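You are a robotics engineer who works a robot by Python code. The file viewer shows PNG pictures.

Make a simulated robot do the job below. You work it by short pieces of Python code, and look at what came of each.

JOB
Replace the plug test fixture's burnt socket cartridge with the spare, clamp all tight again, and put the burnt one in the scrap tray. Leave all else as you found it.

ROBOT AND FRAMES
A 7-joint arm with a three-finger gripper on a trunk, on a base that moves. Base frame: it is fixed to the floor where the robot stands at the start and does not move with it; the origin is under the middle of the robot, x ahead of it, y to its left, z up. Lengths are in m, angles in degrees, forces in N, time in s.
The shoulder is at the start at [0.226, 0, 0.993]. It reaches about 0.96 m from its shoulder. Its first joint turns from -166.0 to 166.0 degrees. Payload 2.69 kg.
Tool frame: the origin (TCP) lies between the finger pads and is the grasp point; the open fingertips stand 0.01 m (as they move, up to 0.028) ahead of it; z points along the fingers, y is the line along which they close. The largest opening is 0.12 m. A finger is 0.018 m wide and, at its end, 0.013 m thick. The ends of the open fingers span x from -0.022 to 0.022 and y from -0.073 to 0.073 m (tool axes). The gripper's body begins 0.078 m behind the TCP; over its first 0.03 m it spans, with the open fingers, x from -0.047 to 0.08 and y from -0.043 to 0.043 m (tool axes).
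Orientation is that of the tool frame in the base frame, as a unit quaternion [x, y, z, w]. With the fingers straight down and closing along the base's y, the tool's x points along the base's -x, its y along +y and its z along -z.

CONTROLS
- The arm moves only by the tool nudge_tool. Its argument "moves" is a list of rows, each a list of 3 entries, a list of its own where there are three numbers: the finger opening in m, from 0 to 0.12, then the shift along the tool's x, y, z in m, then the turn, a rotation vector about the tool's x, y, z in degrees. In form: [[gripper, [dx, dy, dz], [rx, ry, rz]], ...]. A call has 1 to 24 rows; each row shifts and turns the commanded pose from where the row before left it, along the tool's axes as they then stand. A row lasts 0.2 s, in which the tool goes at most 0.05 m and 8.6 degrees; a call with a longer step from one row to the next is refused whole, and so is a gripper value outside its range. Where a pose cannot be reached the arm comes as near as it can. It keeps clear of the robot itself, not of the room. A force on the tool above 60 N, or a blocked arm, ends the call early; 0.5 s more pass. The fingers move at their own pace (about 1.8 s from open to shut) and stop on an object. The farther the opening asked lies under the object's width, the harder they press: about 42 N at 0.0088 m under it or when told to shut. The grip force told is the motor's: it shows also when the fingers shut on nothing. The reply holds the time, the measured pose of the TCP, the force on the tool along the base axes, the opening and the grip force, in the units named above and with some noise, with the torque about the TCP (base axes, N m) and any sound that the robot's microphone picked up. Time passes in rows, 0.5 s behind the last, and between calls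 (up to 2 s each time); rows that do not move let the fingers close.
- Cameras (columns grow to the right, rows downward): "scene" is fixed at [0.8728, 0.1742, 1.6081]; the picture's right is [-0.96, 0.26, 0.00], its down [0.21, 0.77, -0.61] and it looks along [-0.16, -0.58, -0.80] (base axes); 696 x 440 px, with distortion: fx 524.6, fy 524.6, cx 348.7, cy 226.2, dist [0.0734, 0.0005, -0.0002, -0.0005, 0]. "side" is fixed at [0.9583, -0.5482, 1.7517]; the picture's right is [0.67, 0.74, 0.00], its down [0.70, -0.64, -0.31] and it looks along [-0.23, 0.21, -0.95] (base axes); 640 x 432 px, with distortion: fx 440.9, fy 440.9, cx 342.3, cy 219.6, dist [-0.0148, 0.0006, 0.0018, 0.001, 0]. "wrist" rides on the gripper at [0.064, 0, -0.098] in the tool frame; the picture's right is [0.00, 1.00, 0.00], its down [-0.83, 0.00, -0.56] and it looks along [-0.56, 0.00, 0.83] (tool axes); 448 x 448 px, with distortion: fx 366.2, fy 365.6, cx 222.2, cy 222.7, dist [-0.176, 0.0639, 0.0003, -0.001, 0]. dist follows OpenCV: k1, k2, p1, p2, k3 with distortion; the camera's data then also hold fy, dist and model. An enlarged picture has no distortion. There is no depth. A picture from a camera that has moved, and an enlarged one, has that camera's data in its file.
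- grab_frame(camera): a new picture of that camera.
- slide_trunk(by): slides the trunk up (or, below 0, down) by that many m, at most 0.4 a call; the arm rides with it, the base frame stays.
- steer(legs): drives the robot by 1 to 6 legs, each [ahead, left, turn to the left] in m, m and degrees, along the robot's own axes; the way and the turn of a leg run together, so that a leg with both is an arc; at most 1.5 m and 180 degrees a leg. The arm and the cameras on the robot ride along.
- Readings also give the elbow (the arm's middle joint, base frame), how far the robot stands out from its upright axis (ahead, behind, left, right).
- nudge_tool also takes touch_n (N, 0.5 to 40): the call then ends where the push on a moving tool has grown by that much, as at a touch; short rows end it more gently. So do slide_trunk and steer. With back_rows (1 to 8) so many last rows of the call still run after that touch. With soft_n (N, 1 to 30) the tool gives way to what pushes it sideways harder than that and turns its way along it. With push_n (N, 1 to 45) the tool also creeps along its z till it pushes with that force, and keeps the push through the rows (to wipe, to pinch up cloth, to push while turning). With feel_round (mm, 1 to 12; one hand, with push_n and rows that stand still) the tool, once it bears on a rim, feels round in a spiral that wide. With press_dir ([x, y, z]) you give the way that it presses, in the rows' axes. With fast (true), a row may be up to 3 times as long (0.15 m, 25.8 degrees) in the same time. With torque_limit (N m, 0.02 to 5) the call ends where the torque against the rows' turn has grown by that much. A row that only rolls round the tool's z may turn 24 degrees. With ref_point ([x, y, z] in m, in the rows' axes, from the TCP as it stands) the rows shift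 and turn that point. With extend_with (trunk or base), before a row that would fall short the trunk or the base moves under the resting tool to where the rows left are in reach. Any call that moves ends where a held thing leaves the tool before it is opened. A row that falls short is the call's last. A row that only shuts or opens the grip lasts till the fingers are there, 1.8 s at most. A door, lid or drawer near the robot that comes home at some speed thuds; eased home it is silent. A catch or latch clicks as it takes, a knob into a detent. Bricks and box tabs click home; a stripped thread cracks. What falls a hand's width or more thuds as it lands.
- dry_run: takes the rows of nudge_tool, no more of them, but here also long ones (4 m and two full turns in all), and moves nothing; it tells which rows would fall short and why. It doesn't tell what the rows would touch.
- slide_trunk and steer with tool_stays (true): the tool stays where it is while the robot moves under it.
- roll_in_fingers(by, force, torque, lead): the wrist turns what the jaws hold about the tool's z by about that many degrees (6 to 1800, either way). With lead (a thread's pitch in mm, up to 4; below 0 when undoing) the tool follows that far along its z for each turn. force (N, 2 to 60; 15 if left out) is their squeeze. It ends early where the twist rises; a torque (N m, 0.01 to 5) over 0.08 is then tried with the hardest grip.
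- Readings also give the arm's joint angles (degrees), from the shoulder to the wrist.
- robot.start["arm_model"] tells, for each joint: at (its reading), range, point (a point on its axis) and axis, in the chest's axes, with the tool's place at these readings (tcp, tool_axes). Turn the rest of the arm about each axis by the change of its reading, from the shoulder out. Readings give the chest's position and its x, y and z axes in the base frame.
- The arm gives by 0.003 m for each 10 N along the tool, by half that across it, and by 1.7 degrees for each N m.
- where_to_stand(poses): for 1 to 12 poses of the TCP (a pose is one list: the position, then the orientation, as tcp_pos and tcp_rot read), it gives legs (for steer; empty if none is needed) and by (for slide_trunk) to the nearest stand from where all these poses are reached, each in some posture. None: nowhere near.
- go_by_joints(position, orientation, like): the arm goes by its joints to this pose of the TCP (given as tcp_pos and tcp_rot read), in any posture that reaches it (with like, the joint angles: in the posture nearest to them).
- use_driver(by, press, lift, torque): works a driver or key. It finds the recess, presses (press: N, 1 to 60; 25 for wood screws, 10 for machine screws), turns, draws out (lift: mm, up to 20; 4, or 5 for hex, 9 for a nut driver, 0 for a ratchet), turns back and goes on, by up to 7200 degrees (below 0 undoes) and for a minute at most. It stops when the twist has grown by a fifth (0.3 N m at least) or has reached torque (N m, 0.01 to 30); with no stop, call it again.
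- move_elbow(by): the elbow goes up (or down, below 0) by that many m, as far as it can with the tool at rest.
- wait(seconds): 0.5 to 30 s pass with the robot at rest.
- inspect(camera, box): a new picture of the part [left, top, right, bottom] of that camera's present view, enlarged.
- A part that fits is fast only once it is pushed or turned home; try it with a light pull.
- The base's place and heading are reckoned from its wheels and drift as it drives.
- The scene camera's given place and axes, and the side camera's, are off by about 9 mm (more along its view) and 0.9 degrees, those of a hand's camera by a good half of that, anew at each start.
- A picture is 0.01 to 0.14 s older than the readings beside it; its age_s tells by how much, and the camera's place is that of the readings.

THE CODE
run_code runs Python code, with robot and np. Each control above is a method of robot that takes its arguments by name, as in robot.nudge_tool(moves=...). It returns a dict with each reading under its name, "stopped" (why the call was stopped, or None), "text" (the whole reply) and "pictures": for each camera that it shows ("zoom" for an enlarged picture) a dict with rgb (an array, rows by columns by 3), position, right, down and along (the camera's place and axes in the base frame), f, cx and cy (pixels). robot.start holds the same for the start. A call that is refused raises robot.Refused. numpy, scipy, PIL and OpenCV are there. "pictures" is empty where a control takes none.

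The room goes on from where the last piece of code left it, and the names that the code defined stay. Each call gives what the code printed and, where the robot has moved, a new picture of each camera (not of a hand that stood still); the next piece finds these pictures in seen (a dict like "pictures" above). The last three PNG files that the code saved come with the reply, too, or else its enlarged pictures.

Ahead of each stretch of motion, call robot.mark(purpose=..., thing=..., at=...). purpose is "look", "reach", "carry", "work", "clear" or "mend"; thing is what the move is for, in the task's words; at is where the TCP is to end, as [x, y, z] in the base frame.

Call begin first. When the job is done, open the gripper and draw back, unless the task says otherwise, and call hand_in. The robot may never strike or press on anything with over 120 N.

Request:
begin()

```text
The code runs in /workdir/runs/start0.
clock: 0.0
tcp_pos: [0.4074, -0.2853, 1.0692]
tcp_rot: [-0.001, 1.0, 0.001, 0.0]
wrist_force: [-0.7, 0.4, 0.6]
ft_torque: [0.06, 0.0, -0.01]
opening: 0.12
gripper_force: 0.0
joint angles: [-6.8, 113.1, 53.1, 112.3, 52.1, 111.2, 59.4]
elbow: [0.5492, 0.0104, 1.1544]
trunk travel left (down, up): [-0.57, 0.043]
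robot x, y, heading: [0.0023, 0.0015, 0.1]
stands out: [0.626, 0.306, 0.306, 0.367]
chest position: [0.1265, -0.0011, 0.9935]
chest axes: [[1.0, 0.0, 0.0], [0.0, 1.0, 0.0], [0.0, 0.0, 1.0]]
at 0 s; pictures: scene, wrist, side
```

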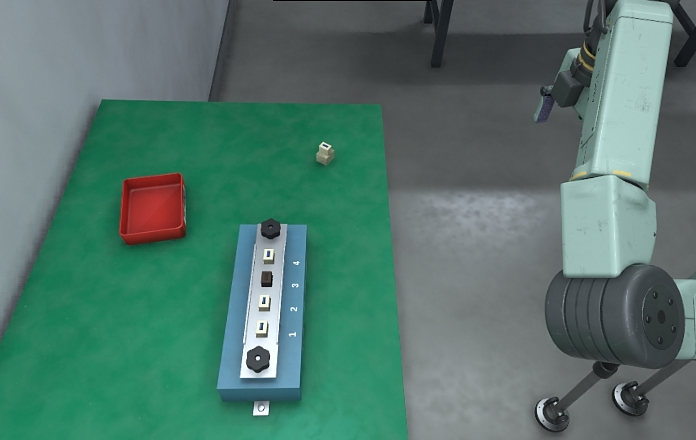

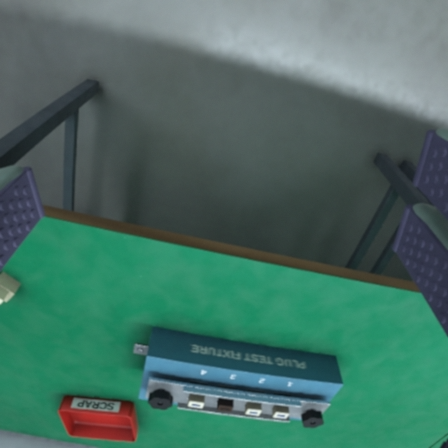

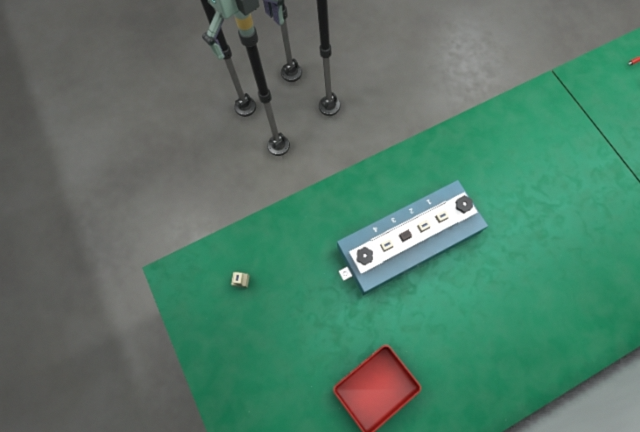

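```python
from PIL import Image
import json
print({k:v for k,v in robot.start.items() if k not in('pictures','text')})
def sv(p,name,scale=1):
    im=Image.fromarray(p['rgb'])
    if scale!=1: im=im.resize((int(im.width*scale),int(im.height*scale)),Image.LANCZOS)
    im.save(name)
Z={}
def zoom(cam,box,name):
    r=robot.inspect(camera=cam,box=box)
    p=r['pictures']['zoom']; Z[name]=p
    sv(p,name+'.png')
    print(name,p['rgb'].shape,{k:(np.round(v,4).tolist() if not isinstance(v,str) else v) for k,v in p.items() if k!='rgb'})
    return p
zoom('scene',[200,205,330,425],'a')
zoom('side',[325,165,495,305],'b')
zoom('scene',[295,125,355,185],'c')
for c,p in robot.start['pictures'].items(): print(c,{k:v for k,v in p.items() if k!='rgb'})
```

```text
{'stopped': None, 'clock': 0.0, 'tcp_pos': [0.4074, -0.2853, 1.0692], 'tcp_rot': [-0.001, 1.0, 0.001, 0.0], 'wrist_force': [-0.7, 0.4, 0.6], 'ft_torque': [0.06, 0.0, -0.01], 'opening': 0.12, 'gripper_force': 0.0, 'joint angles': [-6.8, 113.1, 53.1, 112.3, 52.1, 111.2, 59.4], 'elbow': [0.5492, 0.0104, 1.1544], 'trunk travel left (down, up)': [-0.57, 0.043], 'robot x, y, heading': [0.0023, 0.0015, 0.1], 'stands out': [0.626, 0.306, 0.306, 0.367], 'chest position': [0.1265, -0.0011, 0.9935], 'chest axes': [[1.0, 0.0, 0.0], [0.0, 1.0, 0.0], [0.0, 0.0, 1.0]], 'arm_model': {'at': [-6.85, 113.07, 53.11, 112.33, 52.11, 111.18, 59.42], 'range': [[-164.0, 164.0], [-66.0, 124.0], [-147.0, 147.0], [2.0, 147.0], [-164.0, 164.0], [-115.0, 115.0], [-172.0, 172.0]], 'point': [[0.1, 0.0, 0.1], [0.1, 0.0, 0.0], [0.1987, 0.0118, 0.0423], [0.424, 0.0105, 0.1606], [0.3972, -0.0894, 0.2225], [0.2809, -0.2857, 0.311], [0.2809, -0.2858, 0.241]], 'axis': [[0.0, 0.0, -1.0], [0.1193, -0.9929, 0.0], [0.9134, 0.1097, 0.3919], [0.3828, -0.5586, -0.7358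], [-0.4749, -0.8022, 0.3619], [0.8605, -0.5095, -0.0002], [-0.0005, -0.0004, -1.0]], 'slides': [False, False, False, False, False, False, False], 'tcp': [0.2808, -0.2858, 0.0757], 'tool_axes': [[-1.0, 0.0008, 0.0005], [0.0008, 1.0, -0.0004], [-0.0005, -0.0004, -1.0]]}}
a (441, 696, 3) {'position': [0.8728, 0.1742, 1.6081], 'right': [-0.9645, 0.2641, 0.0], 'down': [0.2101, 0.767, -0.6063], 'along': [-0.1601, -0.5847, -0.7953], 'f': 1060.4, 'cx': 515.9, 'cy': 42.8, 'age_s': 0.093}
b (435, 640, 3) {'position': [0.9583, -0.5482, 1.7517], 'right': [0.6719, 0.7407, 0.0], 'down': [0.7039, -0.6386, -0.311], 'along': [-0.2303, 0.2089, -0.9504], 'f': 1369.2, 'cx': 109.3, 'cy': 170.0, 'age_s': 0.073}
c (441, 696, 3) {'position': [0.8728, 0.1742, 1.6081], 'right': [-0.9645, 0.2641, 0.0], 'down': [0.2101, 0.767, -0.6063], 'along': [-0.1601, -0.5847, -0.7953], 'f': 3869.0, 'cx': 522.4, 'cy': 744.1, 'age_s': 0.093}
scene {'position': array([0.8728, 0.1742, 1.6081]), 'right': array([-0.9645,  0.2641,  0.    ]), 'down': array([ 0.2101,  0.767 , -0.6063]), 'along': array([-0.1601, -0.5847, -0.7953]), 'f': 524.6, 'cx': 348.7, 'cy': 226.2, 'fy': 524.6, 'dist': array([ 0.0734,  0.0005, -0.0002, -0.0005,  0.    ]), 'model': 'radial', 'age_s': 0.093}
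wrist {'position': array([ 0.3425, -0.2853,  1.1682]), 'right': array([-3.8e-03,  1.0e+00, -3.0e-04]), 'down': array([0.8317, 0.0033, 0.5552]), 'along': array([ 0.5552,  0.0018, -0.8317]), 'f': 366.2, 'cx': 222.2, 'cy': 222.7, 'fy': 365.6, 'dist': array([-0.176 ,  0.0639,  0.0003, -0.001 ,  0.    ]), 'model': 'radial', 'age_s': 0.08}
side {'position': array([ 0.9583, -0.5482,  1.7517]), 'right': array([0.6719, 0.7407, 0.    ]), 'down': array([ 0.7039, -0.6386, -0.311 ]), 'along': array([-0.2303,  0.2089, -0.9504]), 'f': 440.9, 'cx': 342.3, 'cy': 219.6, 'fy': 440.9, 'dist': array([-0.0148,  0.0006,  0.0018,  0.001 ,  0.    ]), 'model': 'radial', 'age_s': 0.073}
at 0 s; pictures: a.png, b.png, c.png
```

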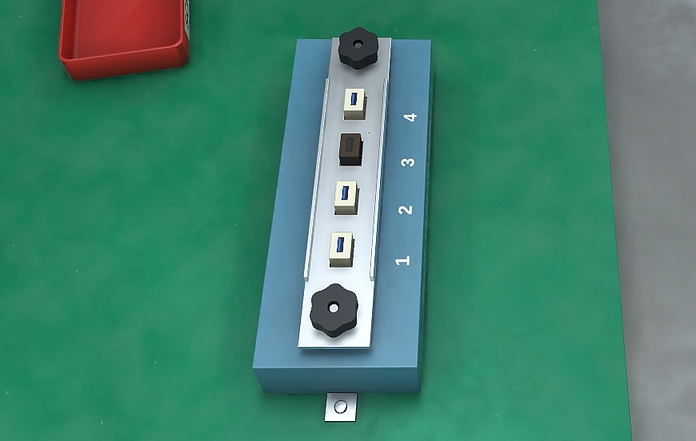

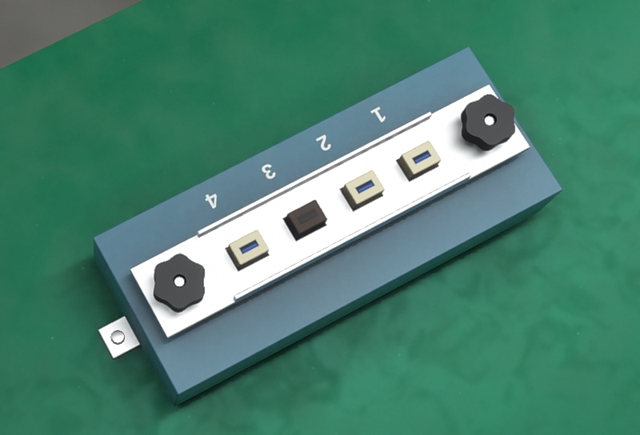

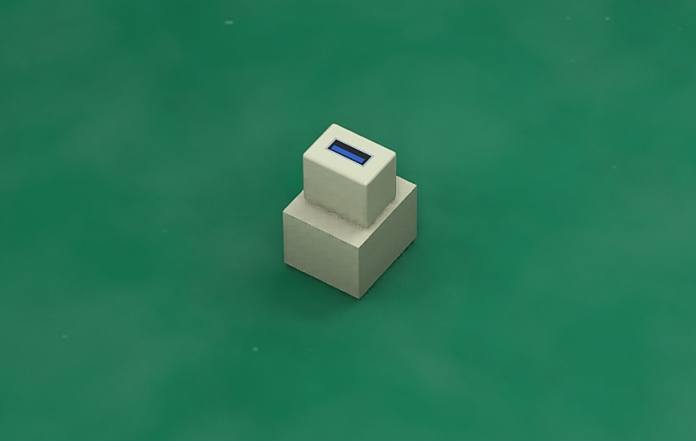

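```python
zoom('scene',[225,310,300,385],'a')
zoom('scene',[235,212,310,292],'b')
zoom('side',[215,255,265,305],'c')
```

```text
a (441, 696, 3) {'position': [0.8728, 0.1742, 1.6081], 'right': [-0.9645, 0.2641, 0.0], 'down': [0.2101, 0.767, -0.6063], 'along': [-0.1601, -0.5847, -0.7953], 'f': 3108.7, 'cx': 855.5, 'cy': -493.8, 'age_s': 0.093}
b (441, 696, 3) {'position': [0.8728, 0.1742, 1.6081], 'right': [-0.9645, 0.2641, 0.0], 'down': [0.2101, 0.767, -0.6063], 'along': [-0.1601, -0.5847, -0.7953], 'f': 2892.0, 'cx': 766.7, 'cy': 78.2, 'age_s': 0.093}
c (435, 640, 3) {'position': [0.9583, -0.5482, 1.7517], 'right': [0.6719, 0.7407, 0.0], 'down': [0.7039, -0.6386, -0.311], 'along': [-0.2303, 0.2089, -0.9504], 'f': 3834.2, 'cx': 1211.3, 'cy': -308.0, 'age_s': 0.073}
at 0 s; pictures: a.png, b.png, c.png
```

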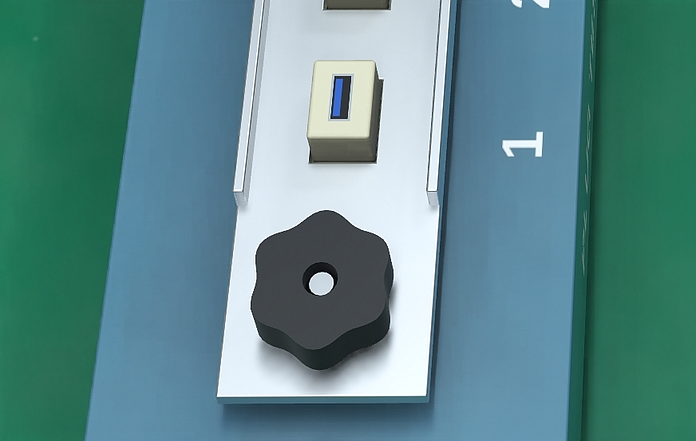

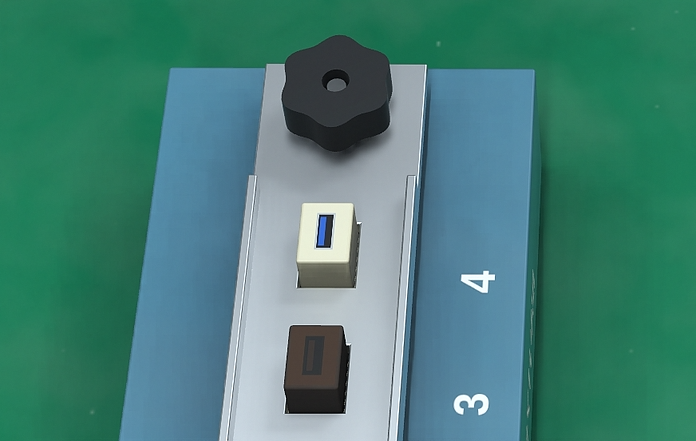

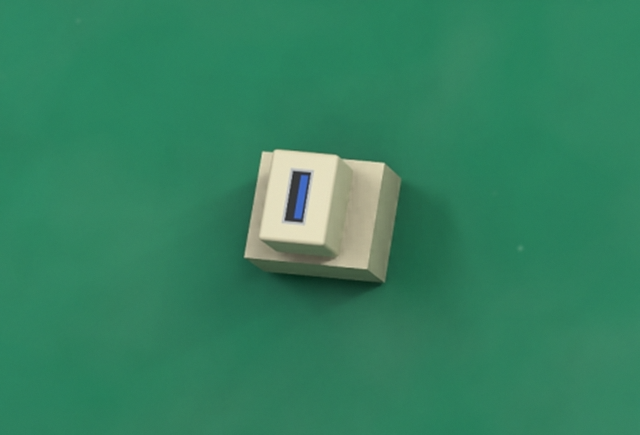

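```python
zoom('side',[340,215,425,285],'d')
zoom('side',[405,180,490,250],'e')
zoom('wrist',[130,320,350,440],'f')
```

```text
d (435, 640, 3) {'position': [0.9583, -0.5482, 1.7517], 'right': [0.6719, 0.7407, 0.0], 'down': [0.7039, -0.6386, -0.311], 'along': [-0.2303, 0.2089, -0.9504], 'f': 2740.2, 'cx': 69.9, 'cy': 28.8, 'age_s': 0.073}
e (435, 640, 3) {'position': [0.9583, -0.5482, 1.7517], 'right': [0.6719, 0.7407, 0.0], 'down': [0.7039, -0.6386, -0.311], 'along': [-0.2303, 0.2089, -0.9504], 'f': 2733.3, 'cx': -332.7, 'cy': 246.5, 'age_s': 0.073}
f (448, 448, 3) {'position': [0.3425, -0.2853, 1.1682], 'right': [-0.0038, 1.0, -0.0003], 'down': [0.8317, 0.0033, 0.5552], 'along': [0.5552, 0.0018, -0.8317], 'f': 689.8, 'cx': 186.1, 'cy': -33.1, 'age_s': 0.08}
at 0 s; pictures: d.png, e.png, f.png
```

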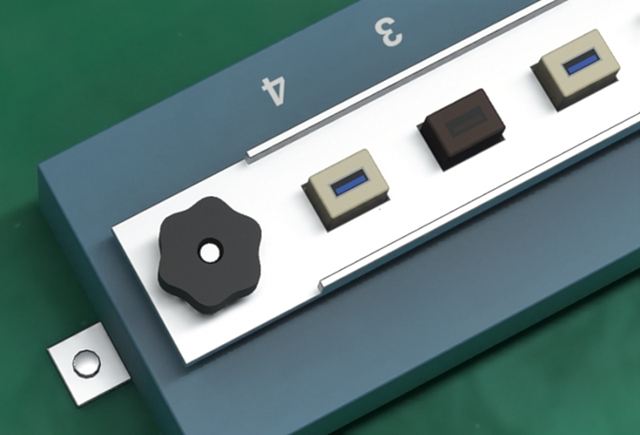

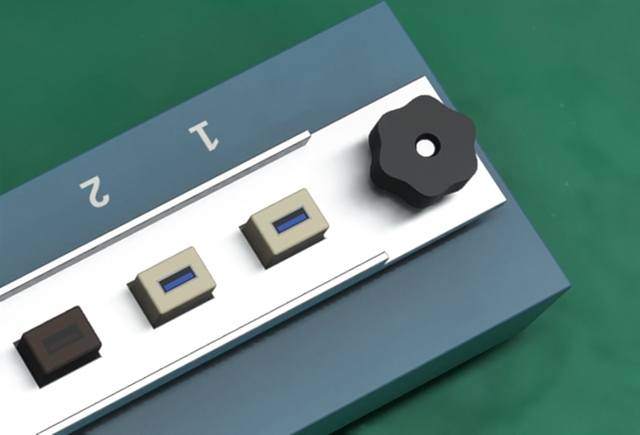

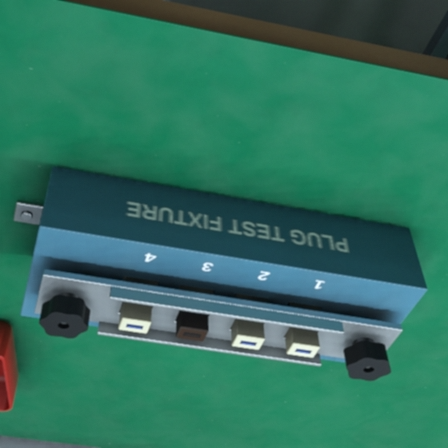

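```python
import cv2
from scipy.spatial.transform import Rotation as Rot
np.set_printoptions(precision=4,suppress=True,linewidth=150)
def camR(p): return np.array([p['right'],p['down'],p['along']],float).T
def ray(p,uv):
    u,v=uv
    if p.get('dist') is not None:
        K=np.array([[p['f'],0,p['cx']],[0,p.get('fy',p['f']),p['cy']],[0,0,1.]])
        x,y=cv2.undistortPointsIter(np.array([[[u,v]]],float),K,np.array(p['dist'],float),None,None,(3,100,1e-9))[0,0]
    else: x,y=(u-p['cx'])/p['f'],(v-p['cy'])/p['f']
    d=camR(p)@np.array([x,y,1.]); return np.array(p['position'],float),d/np.linalg.norm(d)
def tri(obs):
    A=np.zeros((3,3));b=np.zeros(3);rs=[ray(p,uv) for p,uv in obs]
    for o,d in rs:
        M=np.eye(3)-np.outer(d,d);A+=M;b+=M@o
    X=np.linalg.solve(A,b)
    return X,np.array([np.linalg.norm(np.cross(X-o,d)) for o,d in rs])
def onz(p,uv,z):
    o,d=ray(p,uv);return o+d*(z-o[2])/d[2]
def proj(p,X):
    c=(np.atleast_2d(X)-p['position'])@camR(p)
    if p.get('dist') is not None:
        K=np.array([[p['f'],0,p['cx']],[0,p.get('fy',p['f']),p['cy']],[0,0,1.]])
        return cv2.projectPoints(c,np.zeros(3),np.zeros(3),K,np.array(p['dist'],float))[0][:,0]
    return c[:,:2]/c[:,2:]*p['f']+[p['cx'],p['cy']]
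S0=dict(Z)
S0['g']=zoom('scene',[295,125,355,185],'g')
F={'kA':[('b',(336,78.5)),('d',(209,250)),('f',(64,324.5))],
'kB':[('a',(320,277.5)),('e',(428,146)),('f',(368,370))],
'c1':[('a',(341,97)),('e',(290,219)),('f',(302,350))],
'c4':[('b',(325,231)),('d',(349,182)),('f',(134,325))],
'c3':[('b',(313,355)),('d',(466,120))],
'pA_near':[('b',(427,65)),('d',(112,228)),('f',(44,274))],
'pA_far':[('b',(265,64)),('d',(187,363))],
'pB_near':[('a',(428,396)),('e',(425,76)),('f',(402,330))],
'pB_far':[('a',(217.5,397)),('e',(506,202))],
'bA_near':[('b',(534,69)),('d',(38,165)),('f',(40,226))],
'bA_far':[('b',(169,68))],
'bB_near':[('e',(386,2)),('f',(427,289))],
'spare':[('g',(350,152)),('c',(298,196))],
'sp_base':[('g',(359,247)),('c',(385,163))],
}
for k,o in F.items():
    if len(o)>1:
        print(k,*tri([(S0[n],uv) for n,uv in o]), tri([(S0[n],uv) for n,uv in o[:2]])[0])
S0['h']=zoom('wrist',[135,365,215,430],'h')
S0['i']=zoom('wrist',[265,375,345,440],'i')
S0['j']=zoom('wrist',[0,255,70,325],'j')
```

```text
g (441, 696, 3) {'position': [0.8728, 0.1742, 1.6081], 'right': [-0.9645, 0.2641, 0.0], 'down': [0.2101, 0.767, -0.6063], 'along': [-0.1601, -0.5847, -0.7953], 'f': 3869.0, 'cx': 522.4, 'cy': 744.1, 'age_s': 0.093}
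kA [ 0.8463 -0.3777  0.8961] [0.0129 0.0102 0.0064] [ 0.848  -0.3783  0.9067]
kB [ 0.9042 -0.1486  0.8991] [0.0136 0.0088 0.0083] [ 0.906  -0.1528  0.9081]
c1 [ 0.8912 -0.1989  0.8911] [0.0139 0.0095 0.0076] [ 0.893  -0.2021  0.9013]
c4 [ 0.8593 -0.3271  0.8893] [0.0132 0.0101 0.0065] [ 0.861  -0.3282  0.8998]
c3 [ 0.8717 -0.286   0.9006] [0.0106 0.0106] [ 0.8717 -0.286   0.9006]
pA_near [ 0.8166 -0.3924  0.8748] [0.0131 0.0103 0.0062] [ 0.8188 -0.3926  0.8859]
pA_far [ 0.8678 -0.4048  0.8876] [0.0107 0.0107] [ 0.8678 -0.4048  0.8876]
pB_near [ 0.8846 -0.121   0.8785] [0.0144 0.0089 0.0089] [ 0.8869 -0.1257  0.8881]
pB_far [ 0.9357 -0.1386  0.8881] [0.01 0.01] [ 0.9357 -0.1386  0.8881]
bA_near [ 0.7816 -0.3939  0.8593] [0.0138 0.0108 0.0062] [ 0.7844 -0.3937  0.8712]
bB_near [ 0.8454 -0.1     0.8613] [0.0031 0.0031] [ 0.8454 -0.1     0.8613]
spare [ 0.7015 -0.5935  0.8569] [0.0115 0.0115] [ 0.7015 -0.5935  0.8569]
sp_base [ 0.7041 -0.574   0.8395] [0.0117 0.0117] [ 0.7041 -0.574   0.8395]
h (448, 448, 3) {'position': [0.3425, -0.2853, 1.1682], 'right': [-0.0038, 1.0, -0.0003], 'down': [0.8317, 0.0033, 0.5552], 'along': [0.5552, 0.0018, -0.8317], 'f': 1915.8, 'cx': 486.1, 'cy': -738.7, 'age_s': 0.08}
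i (448, 448, 3) {'position': [0.3425, -0.2853, 1.1682], 'right': [-0.0038, 1.0, -0.0003], 'down': [0.8317, 0.0033, 0.5552], 'along': [0.5552, 0.0018, -0.8317], 'f': 1843.2, 'cx': -223.2, 'cy': -766.7, 'age_s': 0.08}
j (448, 448, 3) {'position': [0.3425, -0.2853, 1.1682], 'right': [-0.0038, 1.0, -0.0003], 'down': [0.8317, 0.0033, 0.5552], 'along': [0.5552, 0.0018, -0.8317], 'f': 1990.0, 'cx': 1300.8, 'cy': -166.9, 'age_s': 0.08}
at 0 s; pictures: h.png, i.png, j.png
```

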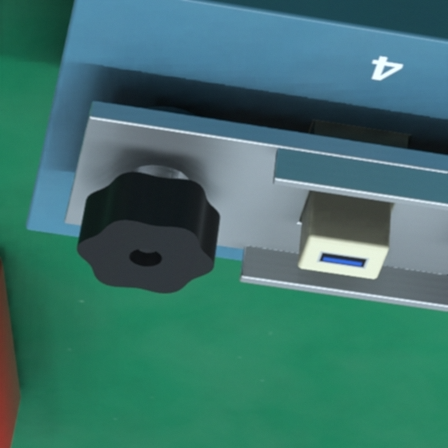

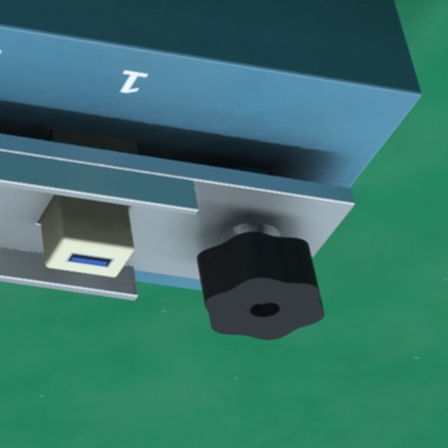

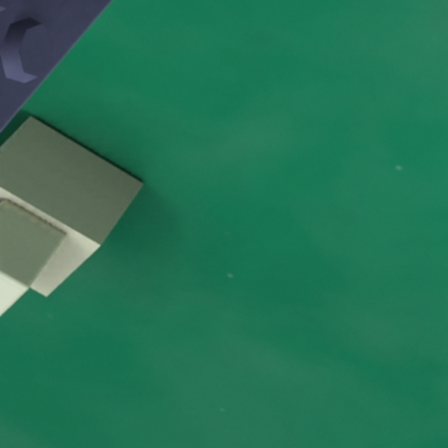

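```python
S0['k']=zoom('scene',[510,30,620,140],'k')
S0['l']=zoom('side',[180,0,310,90],'l')
S0['m']=zoom('wrist',[0,0,448,448],'m')
```

```text
k (441, 696, 3) {'position': [0.8728, 0.1742, 1.6081], 'right': [-0.9645, 0.2641, 0.0], 'down': [0.2101, 0.767, -0.6063], 'along': [-0.1601, -0.5847, -0.7953], 'f': 2130.3, 'cx': -514.3, 'cy': 783.4, 'age_s': 0.093}
l (435, 640, 3) {'position': [0.9583, -0.5482, 1.7517], 'right': [0.6719, 0.7407, 0.0], 'down': [0.7039, -0.6386, -0.311], 'along': [-0.2303, 0.2089, -0.9504], 'f': 2091.1, 'cx': 785.3, 'cy': 1051.5, 'age_s': 0.073}
m (448, 448, 3) {'position': [0.3425, -0.2853, 1.1682], 'right': [-0.0038, 1.0, -0.0003], 'down': [0.8317, 0.0033, 0.5552], 'along': [0.5552, 0.0018, -0.8317], 'f': 324.8, 'cx': 221.4, 'cy': 222.8, 'age_s': 0.08}
at 0 s; pictures: k.png, l.png, m.png
```

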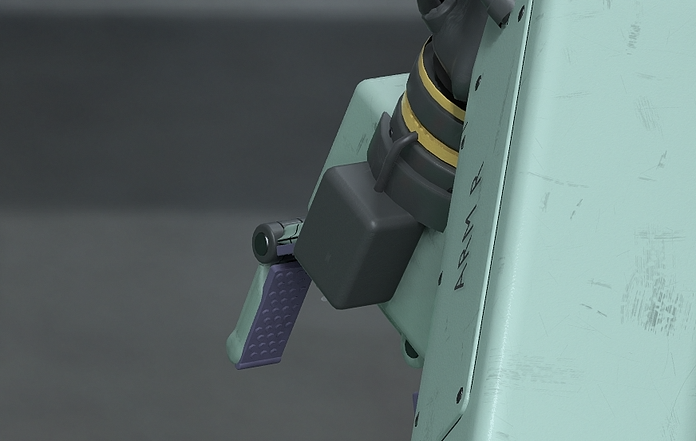

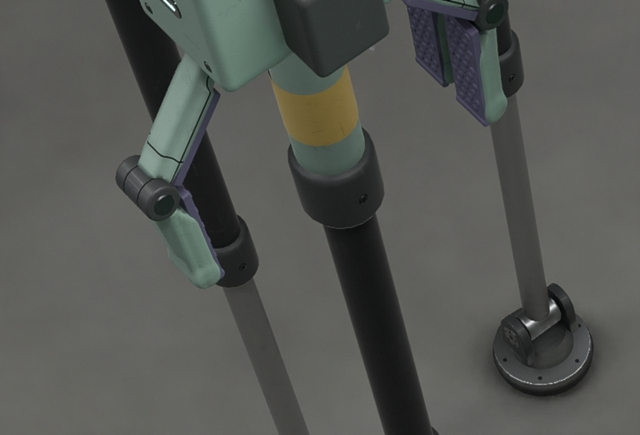

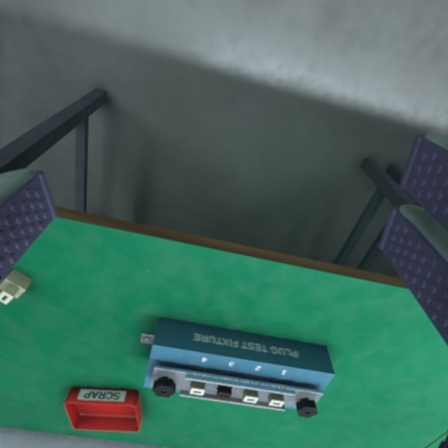

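```python
S0['n']=zoom('scene',[105,160,205,260],'n')
S0['o']=zoom('side',[325,335,430,432],'o')
S0['p']=zoom('wrist',[50,350,150,448],'p')
```

```text
n (441, 696, 3) {'position': [0.8728, 0.1742, 1.6081], 'right': [-0.9645, 0.2641, 0.0], 'down': [0.2101, 0.767, -0.6063], 'along': [-0.1601, -0.5847, -0.7953], 'f': 2327.7, 'cx': 1196.5, 'cy': 291.5, 'age_s': 0.093}
o (435, 640, 3) {'position': [0.9583, -0.5482, 1.7517], 'right': [0.6719, 0.7407, 0.0], 'down': [0.7039, -0.6386, -0.311], 'along': [-0.2303, 0.2089, -0.9504], 'f': 1972.4, 'cx': 162.7, 'cy': -516.1, 'age_s': 0.073}
p (448, 448, 3) {'position': [0.3425, -0.2853, 1.1682], 'right': [-0.0038, 1.0, -0.0003], 'down': [0.8317, 0.0033, 0.5552], 'along': [0.5552, 0.0018, -0.8317], 'f': 1394.6, 'cx': 726.1, 'cy': -499.1, 'age_s': 0.08}
at 0 s; pictures: n.png, o.png, p.png
```

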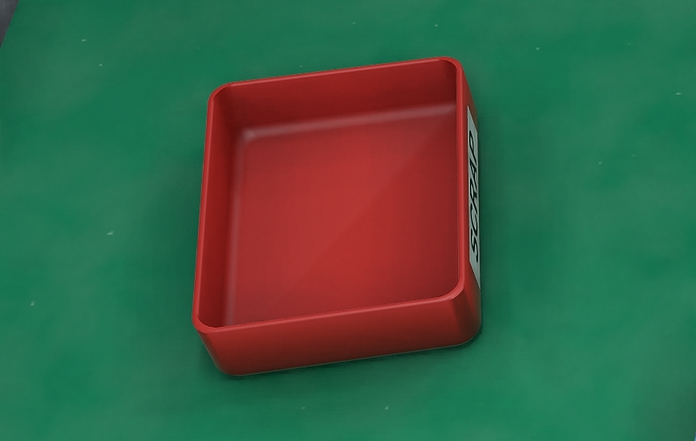

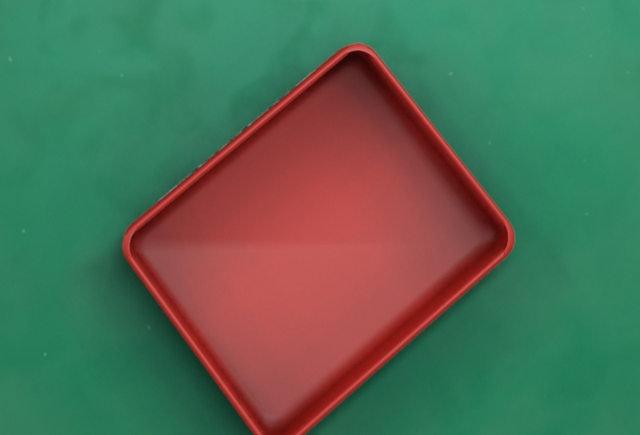

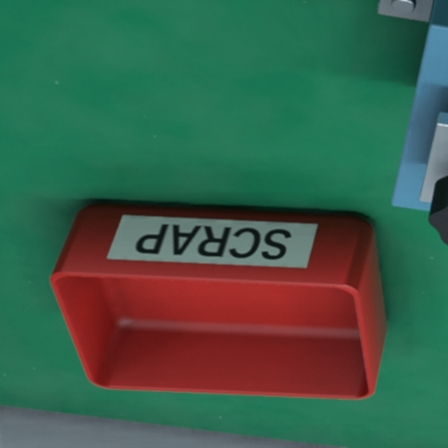

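```python
from scipy.optimize import least_squares
camof={'a':'scene','b':'scene','g':'scene','k':'scene','n':'scene','c':'side','d':'side','e':'side','l':'side','o':'side','f':'wrist','h':'wrist','i':'wrist','j':'wrist','m':'wrist','p':'wrist','SC':'scene','SI':'side'}
S0['SC']=robot.start['pictures']['scene'];S0['SI']=robot.start['pictures']['side']
def corr(p,c):
    q=dict(p);R=camR(p);q['position']=np.array(p['position'])+R@c[:3]
    R=R@Rot.from_rotvec(c[3:]).as_matrix();q['right'],q['down'],q['along']=R.T;return q
F={'kA':[('b',(336,78.5)),('d',(209,250)),('h',(145.5,257.5))],
'kB':[('a',(320,277.5)),('e',(428,146)),('i',(264,309.5))],
'c1':[('a',(341,97)),('e',(290,219)),('i',(90,260))],
'c4':[('b',(325,231)),('d',(349,182)),('h',(342,260.5))],
'c3':[('b',(313,355)),('d',(466,120))],
'pA_near':[('b',(427,65)),('d',(112,228)),('h',(90,117))],
'pA_far':[('b',(265,64)),('d',(187,363)),('h',(66,222))],
'pB_near':[('a',(428,396)),('e',(425,76)),('i',(354,203))],
'pB_far':[('a',(217.5,397)),('e',(506,202))],
'bA_near':[('b',(534,69)),('d',(38,165)),('f',(40,226))],
'bA_far':[('b',(169,68)),('h',(27,230))],
'bB_near':[('e',(386,2)),('i',(421,95)),('SC',(301,388.5))],
'bB_far':[('e',(571,286)),('SC',(217,388.5))],
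'spare':[('g',(350,152)),('c',(298,196))],
'sp1':[('g',(359,247)),('c',(385,163)),('j',(101,244))],
'sp1b':[('g',(359,299)),('c',(402,177)),('j',(143,183))],
'sp2':[('g',(283,211)),('c',(367,269)),('j',(46,296))],
'sp2b':[('g',(284,263)),('c',(385,282))],
'sp3':[('g',(417,185)),('c',(263,152))],
'sp3b':[('g',(416,237)),('j',(30,116))],
'tcorner':[('SC',(381,104)),('SI',(143,268))],
'ribA_near':[('b',(416,175.5)),('d',(246,152)),('h',(274,179))],
'ribA_far':[('b',(248,175.5)),('d',(323,288)),('h',(240,282))],
'ribB_near':[('a',(438,191)),('e',(307,131)),('i',(197,209))],
'ribB_far':[('a',(233,191)),('e',(388,258)),('i',(137,299))],
}
T0=np.array(robot.start['tcp_pos']);R0=Rot.from_quat(robot.start['tcp_rot']).as_matrix()
FT=[('k',(238,369),(-.009,-.06)),('k',(279,363),(.009,-.06)),('l',(487,126),(-.022,.06)),('l',(458,99),(-.004,.06)),('l',(444,86),(.004,.06)),('l',(416,60),(.022,.06)),
('m',(42,172),(.009,-.06)),('m',(56,216),(-.009,-.06)),('m',(417,137),(.022,.06)),('m',(400,184),(.004,.06)),('m',(393,207),(-.004,.06)),('m',(379,246),(-.022,.06))]
names=list(F)
X0=np.array([tri([(S0[n],uv) for n,uv in F[k]])[0] for k in names])
ci={'scene':0,'side':1,'wrist':2}
lev=[['kA','kB'],['c1','c3','c4'],['pA_near','pA_far','pB_near','pB_far'],['bA_near','bA_far','bB_near','bB_far'],['sp1b','sp2b','sp3b','tcorner'],['ribA_near','ribA_far','ribB_near','ribB_far']]
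def res(x):
    C=x[:18].reshape(3,6);tz=x[18];X=dict(zip(names,x[19:].reshape(-1,3)));r=[]
    P={n:corr(S0[n],C[ci[camof[n]]]) for n in camof}
    for k in names:
        for n,uv in F[k]: r+=list((proj(P[n],X[k])[0]-uv)/1.0)
    for n,uv,xy in FT: r+=list((proj(P[n],T0+R0@np.array([*xy,tz]))[0]-uv)/2.5)
    for i,s in enumerate([1,1,.55]): r+=list(C[i,:3]/(0.007*s))+list(C[i,3:]/(np.radians(.7)*s))
    r.append((tz-.01)/.002)
    for g in lev:
        z=np.array([X[k][2] for k in g]);r+=list((z-z.mean())/.0004)
    return np.array(r)
s=least_squares(res,np.r_[np.zeros(18),.01,X0.ravel()],x_scale=0.001)
C=s.x[:18].reshape(3,6);print(s.cost,len(s.fun),s.x[18]);print(C[:,:3],np.degrees(C[:,3:]))
X=dict(zip(names,s.x[19:].reshape(-1,3)))
for k in names: print(k,X[k])
CC={k:C[i] for k,i in ci.items()}
sc=corr(S0['SC'],CC['scene']);si=corr(S0['SI'],CC['side'])
zt=X['sp1b'][2]
print('edge',onz(sc,(381,104),zt),onz(sc,(408,439),zt),onz(si,(553,72),zt),'back',onz(sc,(102,99),zt))
print('tray',[onz(corr(S0['n'],CC['scene']),uv,zt+.04) for uv in [(210,86),(461,56),(463,298),(193,333)]])
print('tray',[onz(corr(S0['o'],CC['side']),uv,zt+.04) for uv in [(118,243),(360,37),(520,243)]])
print('feet',[onz(si,uv,0.0) for uv in [(278,145),(330,105),(291,71),(245,105)]])
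```

```text
28.76980832780114 196 0.007786785284556265
[[ 0.0006 -0.0021 -0.0035]
 [ 0.0033 -0.0003  0.0065]
 [ 0.0009  0.0038  0.0117]] [[-0.2857  1.0648 -0.9929]
 [-0.3967  0.0834 -0.1968]
 [-0.066  -0.673  -0.0238]]
kA [ 0.8424 -0.3767  0.8927]
kB [ 0.9006 -0.1494  0.8928]
c1 [ 0.8876 -0.1992  0.8861]
c4 [ 0.8553 -0.3265  0.8859]
c3 [ 0.8661 -0.2837  0.8862]
pA_near [ 0.8127 -0.3912  0.8721]
pA_far [ 0.8623 -0.4036  0.8723]
pB_near [ 0.881  -0.1219  0.8723]
pB_far [ 0.9305 -0.1346  0.8721]
bA_near [ 0.7777 -0.3924  0.8571]
bA_far [ 0.8928 -0.4216  0.8573]
bB_near [ 0.8514 -0.1041  0.8572]
bB_far [ 0.9655 -0.1336  0.8572]
spare [ 0.6941 -0.5943  0.8423]
sp1 [ 0.6965 -0.5746  0.8241]
sp1b [ 0.6964 -0.5745  0.8035]
sp2 [ 0.714  -0.5938  0.8243]
sp2b [ 0.714  -0.5936  0.8034]
sp3 [ 0.6744 -0.595   0.824 ]
sp3b [ 0.6746 -0.5948  0.8034]
tcorner [ 0.5272 -0.7362  0.8034]
ribA_near [ 0.8248 -0.3431  0.8813]
ribA_far [ 0.8746 -0.3557  0.8814]
ribB_near [ 0.8688 -0.1702  0.8812]
ribB_far [ 0.9182 -0.1825  0.8815]
edge [ 0.5261 -0.7357  0.8035] [ 0.7108 -0.0097  0.8035] [0.8017 0.3183 0.8035] back [ 1.1409 -0.8933  0.8035]
tray [array([ 1.0908, -0.5934,  0.8435]), array([ 0.9839, -0.5855,  0.8435]), array([ 0.9937, -0.4497,  0.8435]), array([ 1.0996, -0.4581,  0.8435])]
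tray [array([ 0.9864, -0.5919,  0.8435]), array([ 0.9945, -0.4563,  0.8435]), array([ 1.1016, -0.4643,  0.8435])]
feet [array([ 0.1021, -0.1469,  0.    ]), array([0.104 , 0.1572, 0.    ]), array([-0.155 ,  0.1429,  0.    ]), array([-0.1551, -0.1297,  0.    ])]
at 0 s; pictures: none, as the robot has not moved
```

```python
AM=robot.start['arm_model']
def fk(q):
    R=np.eye(3);t=np.zeros(3);pts=[]
    for i in range(7):
        a=np.array(AM['axis'][i]);a=a/np.linalg.norm(a);p=np.array(AM['point'][i])
        pts.append(R@p+t)
        Ri=Rot.from_rotvec(a*np.radians(q[i]-AM['at'][i])).as_matrix()
        t=t+R@(p-Ri@p);R=R@Ri
    return R@np.array(AM['tcp'])+t,R@np.array(AM['tool_axes']).T,np.array(pts)
def Rdown(yaw):  # yaw 0: tool x along -x base
    return Rot.from_euler('z',yaw,degrees=True).as_matrix()@np.diag([-1.,1,-1])
def quat(R): return Rot.from_matrix(R).as_quat().tolist()
lo,hi=np.array(AM['range']).T
def ik(p,R,base,q0,dz=0):
    Rb=Rot.from_euler('z',base[2],degrees=True).as_matrix();ch=np.array([base[0],base[1],0])+Rb@np.array([.1245,0,.9935+dz])
    pl=Rb.T@(p-ch);Rl=Rb.T@R
    def f(q):
        a,b,_=fk(q);return np.r_[(a-pl)*1000,Rot.from_matrix(b@Rl.T).as_rotvec()*300,(q-q0)*0.002,(q-(lo+hi)/2)/(hi-lo)*.5]
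    s=least_squares(f,np.clip(q0,lo+.1,hi-.1),bounds=(lo,hi));return s.x,np.linalg.norm(s.fun[:6]),ch+Rb@fk(s.x)[2][3]
poses={'kA':([.842,-.377,.905],-14),'kB':([.9,-.149,.905],-14),'pl':([.8715,-.263,.895],-104),'pl+':([.8715,-.263,.895],76),'plup':([.8715,-.263,1.0],76),'sp':([.694,-.594,.855],-47),'sp+':([.694,-.594,.855],133),'tray':([1.04,-.52,.87],-104),'tray+':([1.04,-.52,.95],76)}
print(robot.where_to_stand(poses=[list(p)+quat(Rdown(y)) for p,y in poses.values()])['text'])
for base in [(.24,-.2,0),(.22,-.2,-14),(.27,-.1,-14)]:
    print(base)
    for k,(p,y) in poses.items():
        q,e,el=ik(np.array(p),Rdown(y),base,np.array(AM['at']));print(' ',k,q.round(0),round(e,2),el)
```

```text
legs: [[0.375, -0.225, 0.0]]
by: 0.0
(0.24, -0.2, 0)
  kA [-32.  92.  69. 116.  78. 108. 107.] 0.0 [ 0.7875 -0.0396  1.0219]
  kB [-60.  90.  67. 112.  81. 111. 141.] 0.0 [0.6712 0.0967 1.0056]
  pl [-38.  88.  64. 132.  79. 115. 172.] 143.18 [ 0.7666 -0.0009  0.9946]
  pl+ [-50.  95.  71. 117.  77. 104.  34.] 0.0 [0.7215 0.0515 1.0333]
  plup [-46. 101.  60. 109.  69. 114.  34.] 0.0 [0.73   0.0306 1.0783]
  sp [  4.  94.  78. 111.  82. 100. 111.] 0.0 [ 0.8197 -0.2615  1.0237]
  sp+ [  3. 101.  83. 111.  77.  92. -68.] 0.0 [ 0.8142 -0.2534  1.0692]
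  tray [-11. 114. 102. 101.  90.  70. 172.] 185.29 [ 0.7962 -0.1704  1.1348]
  tray+ [  4. 104.  81.  48.  86. 106.  50.] 0.0 [ 0.8096 -0.2603  1.0837]
(0.22, -0.2, -14)
  kA [-53.  90.  67. 115.  80. 110. 116.] 0.0 [ 0.7396 -0.0555  1.0101]
  kB [-77.  90.  68. 105.  84. 111. 151.] 0.0 [0.6297 0.052  1.0084]
  pl [-57.  89.  65. 133.  80. 115. 172.] 181.34 [ 0.7216 -0.0301  1.0005]
  pl+ [-69.  93.  71. 113.  80. 107.  43.] 0.0 [0.6729 0.0192 1.0218]
  plup [-65. 100.  61. 104.  71. 115.  44.] 0.0 [ 0.683  -0.0004  1.073 ]
  sp [-19.  92.  76. 117.  82. 102. 114.] 0.0 [ 0.799  -0.2565  1.0137]
  sp+ [-21. 101.  82. 117.  76.  92. -64.] 0.0 [ 0.792  -0.2465  1.0671]
  tray [-28. 124. 114. 106.  91.  55. 172.] 199.88 [ 0.7428 -0.2097  1.1829]
  tray+ [-15. 103.  80.  48.  86. 106.  55.] 0.0 [ 0.7873 -0.2824  1.0826]
(0.27, -0.1, -14)
  kA [-38.  92.  68. 116.  78. 108. 100.] 0.0 [ 0.8286 -0.0359  1.0208]
  kB [-70.  88.  65. 117.  81. 113. 132.] 0.0 [0.7168 0.1258 0.9928]
  pl [-48.  87.  64. 131.  78. 115. 172.] 112.1 [0.8052 0.0193 0.9897]
  pl+ [-58.  94.  70. 120.  76. 105.  25.] 0.0 [0.7696 0.0695 1.0308]
  plup [-54. 100.  59. 111.  68. 114.  25.] 0.0 [0.7767 0.0474 1.0755]
  sp [ -2.  94.  79. 105.  83. 100. 109.] 0.0 [ 0.8306 -0.2656  1.0247]
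  sp+ [ -3. 100.  84. 105.  78.  93. -70.] 0.0 [ 0.8272 -0.2587  1.0628]
  tray [-20. 109.  97.  97.  90.  78. 172.] 172.58 [ 0.8317 -0.1509  1.106 ]
  tray+ [ -4. 104.  81.  46.  86. 106.  46.] 0.0 [ 0.8258 -0.2469  1.0836]
at 0 s; pictures: scene, wrist, side
```

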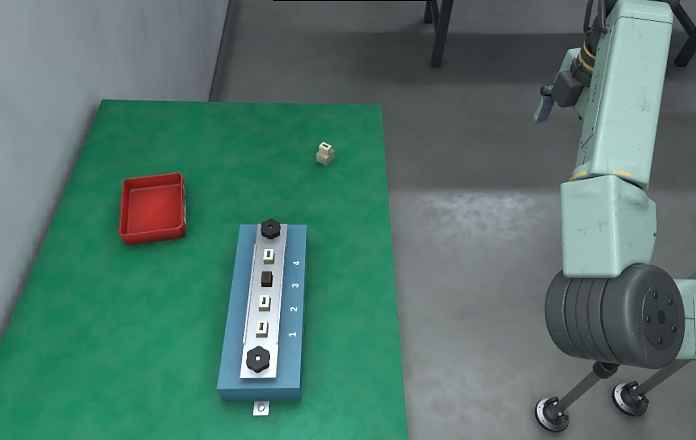

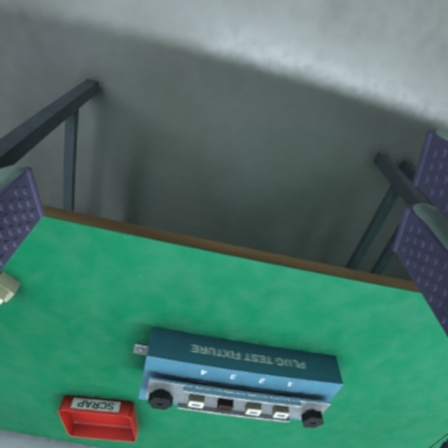

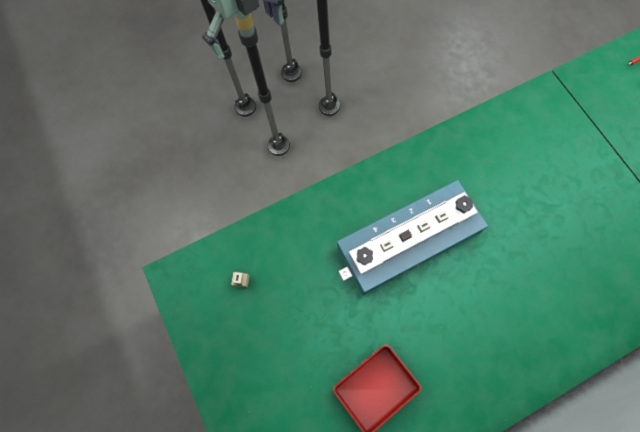

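```python
LOG=[]
def show(r):
    LOG.append(r);print(r['text']);return r
robot.mark(purpose='reach',thing='clamp knob at the socket 4 end of the fixture',at=[0.647,-0.485,1.069])
r=show(robot.steer(legs=[[0.24,-0.2,0]]))
print(r.keys(),r['pictures'].keys())
```

```text
clock: 2.4
tcp_pos: [0.6453, -0.4859, 1.0681]
tcp_rot: [0.003, 1.0, 0.0, 0.0]
wrist_force: [-0.2, 0.1, 0.2]
ft_torque: [0.02, 0.04, 0.01]
opening: 0.12
gripper_force: 0.1
joint angles: [-6.8, 113.1, 53.1, 112.3, 52.1, 111.2, 59.4]
elbow: [0.7899, -0.1902, 1.1526]
trunk travel left (down, up): [-0.57, 0.043]
robot x, y, heading: [0.2384, -0.195, -0.3]
stands out: [0.627, 0.306, 0.306, 0.367]
chest position: [0.3655, -0.1982, 0.9939]
chest axes: [[1.0, -0.0072, -0.0003], [0.0072, 1.0, 0.0001], [0.0003, -0.0001, 1.0]]
dict_keys(['stopped', 'text', 'clock', 'tcp_pos', 'tcp_rot', 'wrist_force', 'ft_torque', 'opening', 'gripper_force', 'joint angles', 'elbow', 'trunk travel left (down, up)', 'robot x, y, heading', 'stands out', 'chest position', 'chest axes', 'pictures']) dict_keys([])
at 2 s; pictures: scene, wrist, side
```

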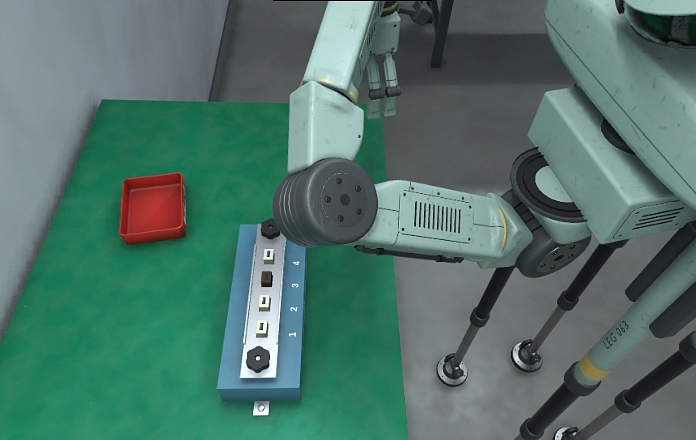

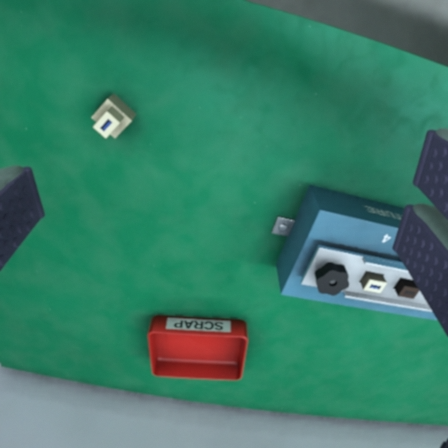

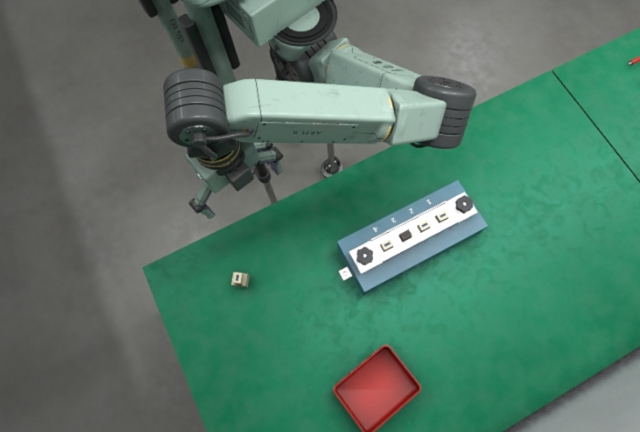

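```python
def meas(n=12):
    rs=[robot.grab_frame(camera='wrist') for _ in range(n)]
    return rs
rs=meas(8);print(rs[0]['text'])
for r in rs: print(r.get('tcp_pos'),r.get('tcp_rot'),r['pictures']['wrist']['position'],r['pictures']['wrist']['along'],r['pictures']['wrist']['right'])
S1={}
S1['a']=zoom('wrist',[75,80,150,155],'a')
S1['b']=zoom('wrist',[270,175,425,330],'b')
S1['c']=zoom('side',[180,130,300,230],'c')
```

```text
taken
None None [ 0.5808 -0.4848  1.1673] [ 0.5551 -0.0019 -0.8318] [0.0044 1.     0.0006]
None None [ 0.5808 -0.4848  1.1673] [ 0.5551 -0.0019 -0.8318] [0.0044 1.     0.0006]
None None [ 0.5808 -0.4848  1.1673] [ 0.5551 -0.0019 -0.8318] [0.0044 1.     0.0006]
None None [ 0.5808 -0.4848  1.1673] [ 0.5551 -0.0019 -0.8318] [0.0044 1.     0.0006]
None None [ 0.5808 -0.4848  1.1673] [ 0.5551 -0.0019 -0.8318] [0.0044 1.     0.0006]
None None [ 0.5808 -0.4848  1.1673] [ 0.5551 -0.0019 -0.8318] [0.0044 1.     0.0006]
None None [ 0.5808 -0.4848  1.1673] [ 0.5551 -0.0019 -0.8318] [0.0044 1.     0.0006]
None None [ 0.5808 -0.4848  1.1673] [ 0.5551 -0.0019 -0.8318] [0.0044 1.     0.0006]
a (448, 448, 3) {'position': [0.5808, -0.4848, 1.1673], 'right': [0.0044, 1.0, 0.0006], 'down': [0.8318, -0.0039, 0.5551], 'along': [0.5551, -0.0019, -0.8318], 'f': 1992.2, 'cx': 845.3, 'cy': 821.5, 'age_s': 0.104}
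b (448, 448, 3) {'position': [0.5808, -0.4848, 1.1673], 'right': [0.0044, 1.0, 0.0006], 'down': [0.8318, -0.0039, 0.5551], 'along': [0.5551, -0.0019, -0.8318], 'f': 967.2, 'cx': -127.1, 'cy': 138.8, 'age_s': 0.104}
c (435, 640, 3) {'position': [0.9583, -0.5482, 1.7517], 'right': [0.6719, 0.7407, 0.0], 'down': [0.7039, -0.6386, -0.311], 'along': [-0.2303, 0.2089, -0.9504], 'f': 1908.8, 'cx': 764.4, 'cy': 390.0, 'age_s': 0.097}
at 2 s; pictures: a.png, b.png, c.png
```

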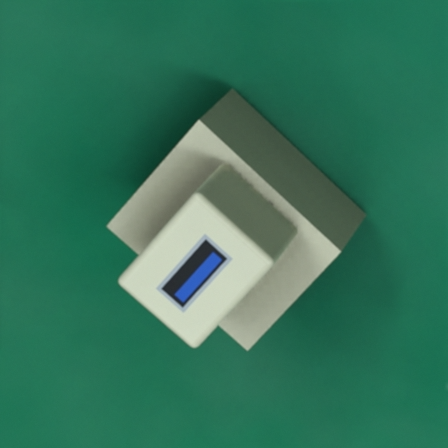

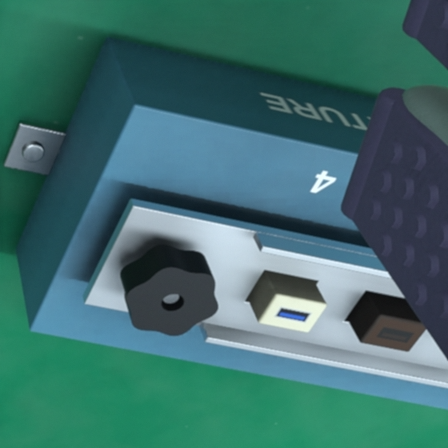

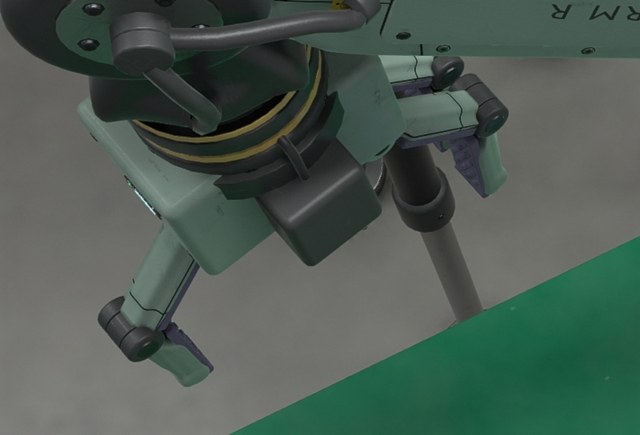

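```python
def star(p,c,z,thr=85,draw=None):
    # rectify onto plane z
    return rect(p,c,z,0.03,0.0001)
def rect(p,c,z,half,res,yaw=0):
    hx,hy=(half,half) if np.isscalar(half) else half
    a=np.arange(-hx,hx+1e-9,res);b=np.arange(-hy,hy+1e-9,res)
    A,B=np.meshgrid(a,-b);cs,sn=np.cos(np.radians(yaw)),np.sin(np.radians(yaw))
    P=np.stack([c[0]+cs*A-sn*B,c[1]+sn*A+cs*B,np.full_like(A,z)],-1)
    uv=proj(p,P.reshape(-1,3)).reshape(*A.shape,2).astype(np.float32)
    return cv2.remap(p['rgb'],uv[...,0],uv[...,1],cv2.INTER_CUBIC)
ims=[rect(corr(S0[n],CC[camof[n]]),X[k],X[k][2],.025,.000125) for n,k in [('b','kA'),('d','kA'),('a','kB'),('e','kB')]]
im=np.vstack([np.hstack(ims[:2]),np.hstack(ims[2:])]);im=(255*(im/255.)**.6).astype(np.uint8)
Image.fromarray(im).save('a.png')
for n,k,pts in [('d','kA',[(211,196),(258,225),(257,275),(208,304),(161,274),(163,222)]),('a','kB',[(328,210),(385,240),(382,314),(313,349),(253,315),(260,243)])]:
    for uv in pts:
        d=onz(corr(S0[n],CC[camof[n]]),uv,X[k][2])-X[k];print(k,round(np.hypot(*d[:2]),4),round(np.degrees(np.arctan2(d[1],d[0]))%60,1))
for nm,n,uv in [('kA','b',(172,301)),('c4','b',(292,315)),('pA_near','b',(132,205)),('spare','a',(195,273))]:
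    print(nm,onz(S1[n],uv,X[nm][2]),onz(corr(S1[n],CC['wrist']),uv,X[nm][2]),X[nm])
```

```text
kA 0.0176 15.1
kA 0.0177 15.2
kA 0.0172 19.4
kA 0.0176 15.9
kA 0.0173 15.1
kA 0.0172 16.1
kB 0.0176 14.4
kB 0.0178 18.5
kB 0.0183 15.0
kB 0.0181 15.4
kB 0.0179 17.5
kB 0.0178 15.4
kA [ 0.8395 -0.3708  0.8927] [ 0.8423 -0.3776  0.8927] [ 0.8424 -0.3767  0.8927]
c4 [ 0.8538 -0.3189  0.8859] [ 0.8561 -0.3276  0.8859] [ 0.8553 -0.3265  0.8859]
pA_near [ 0.8089 -0.386   0.8721] [ 0.813  -0.3921  0.8721] [ 0.8127 -0.3912  0.8721]
spare [ 0.6879 -0.5928  0.8423] [ 0.6952 -0.5936  0.8423] [ 0.6941 -0.5943  0.8423]
at 2 s; pictures: a.png
```

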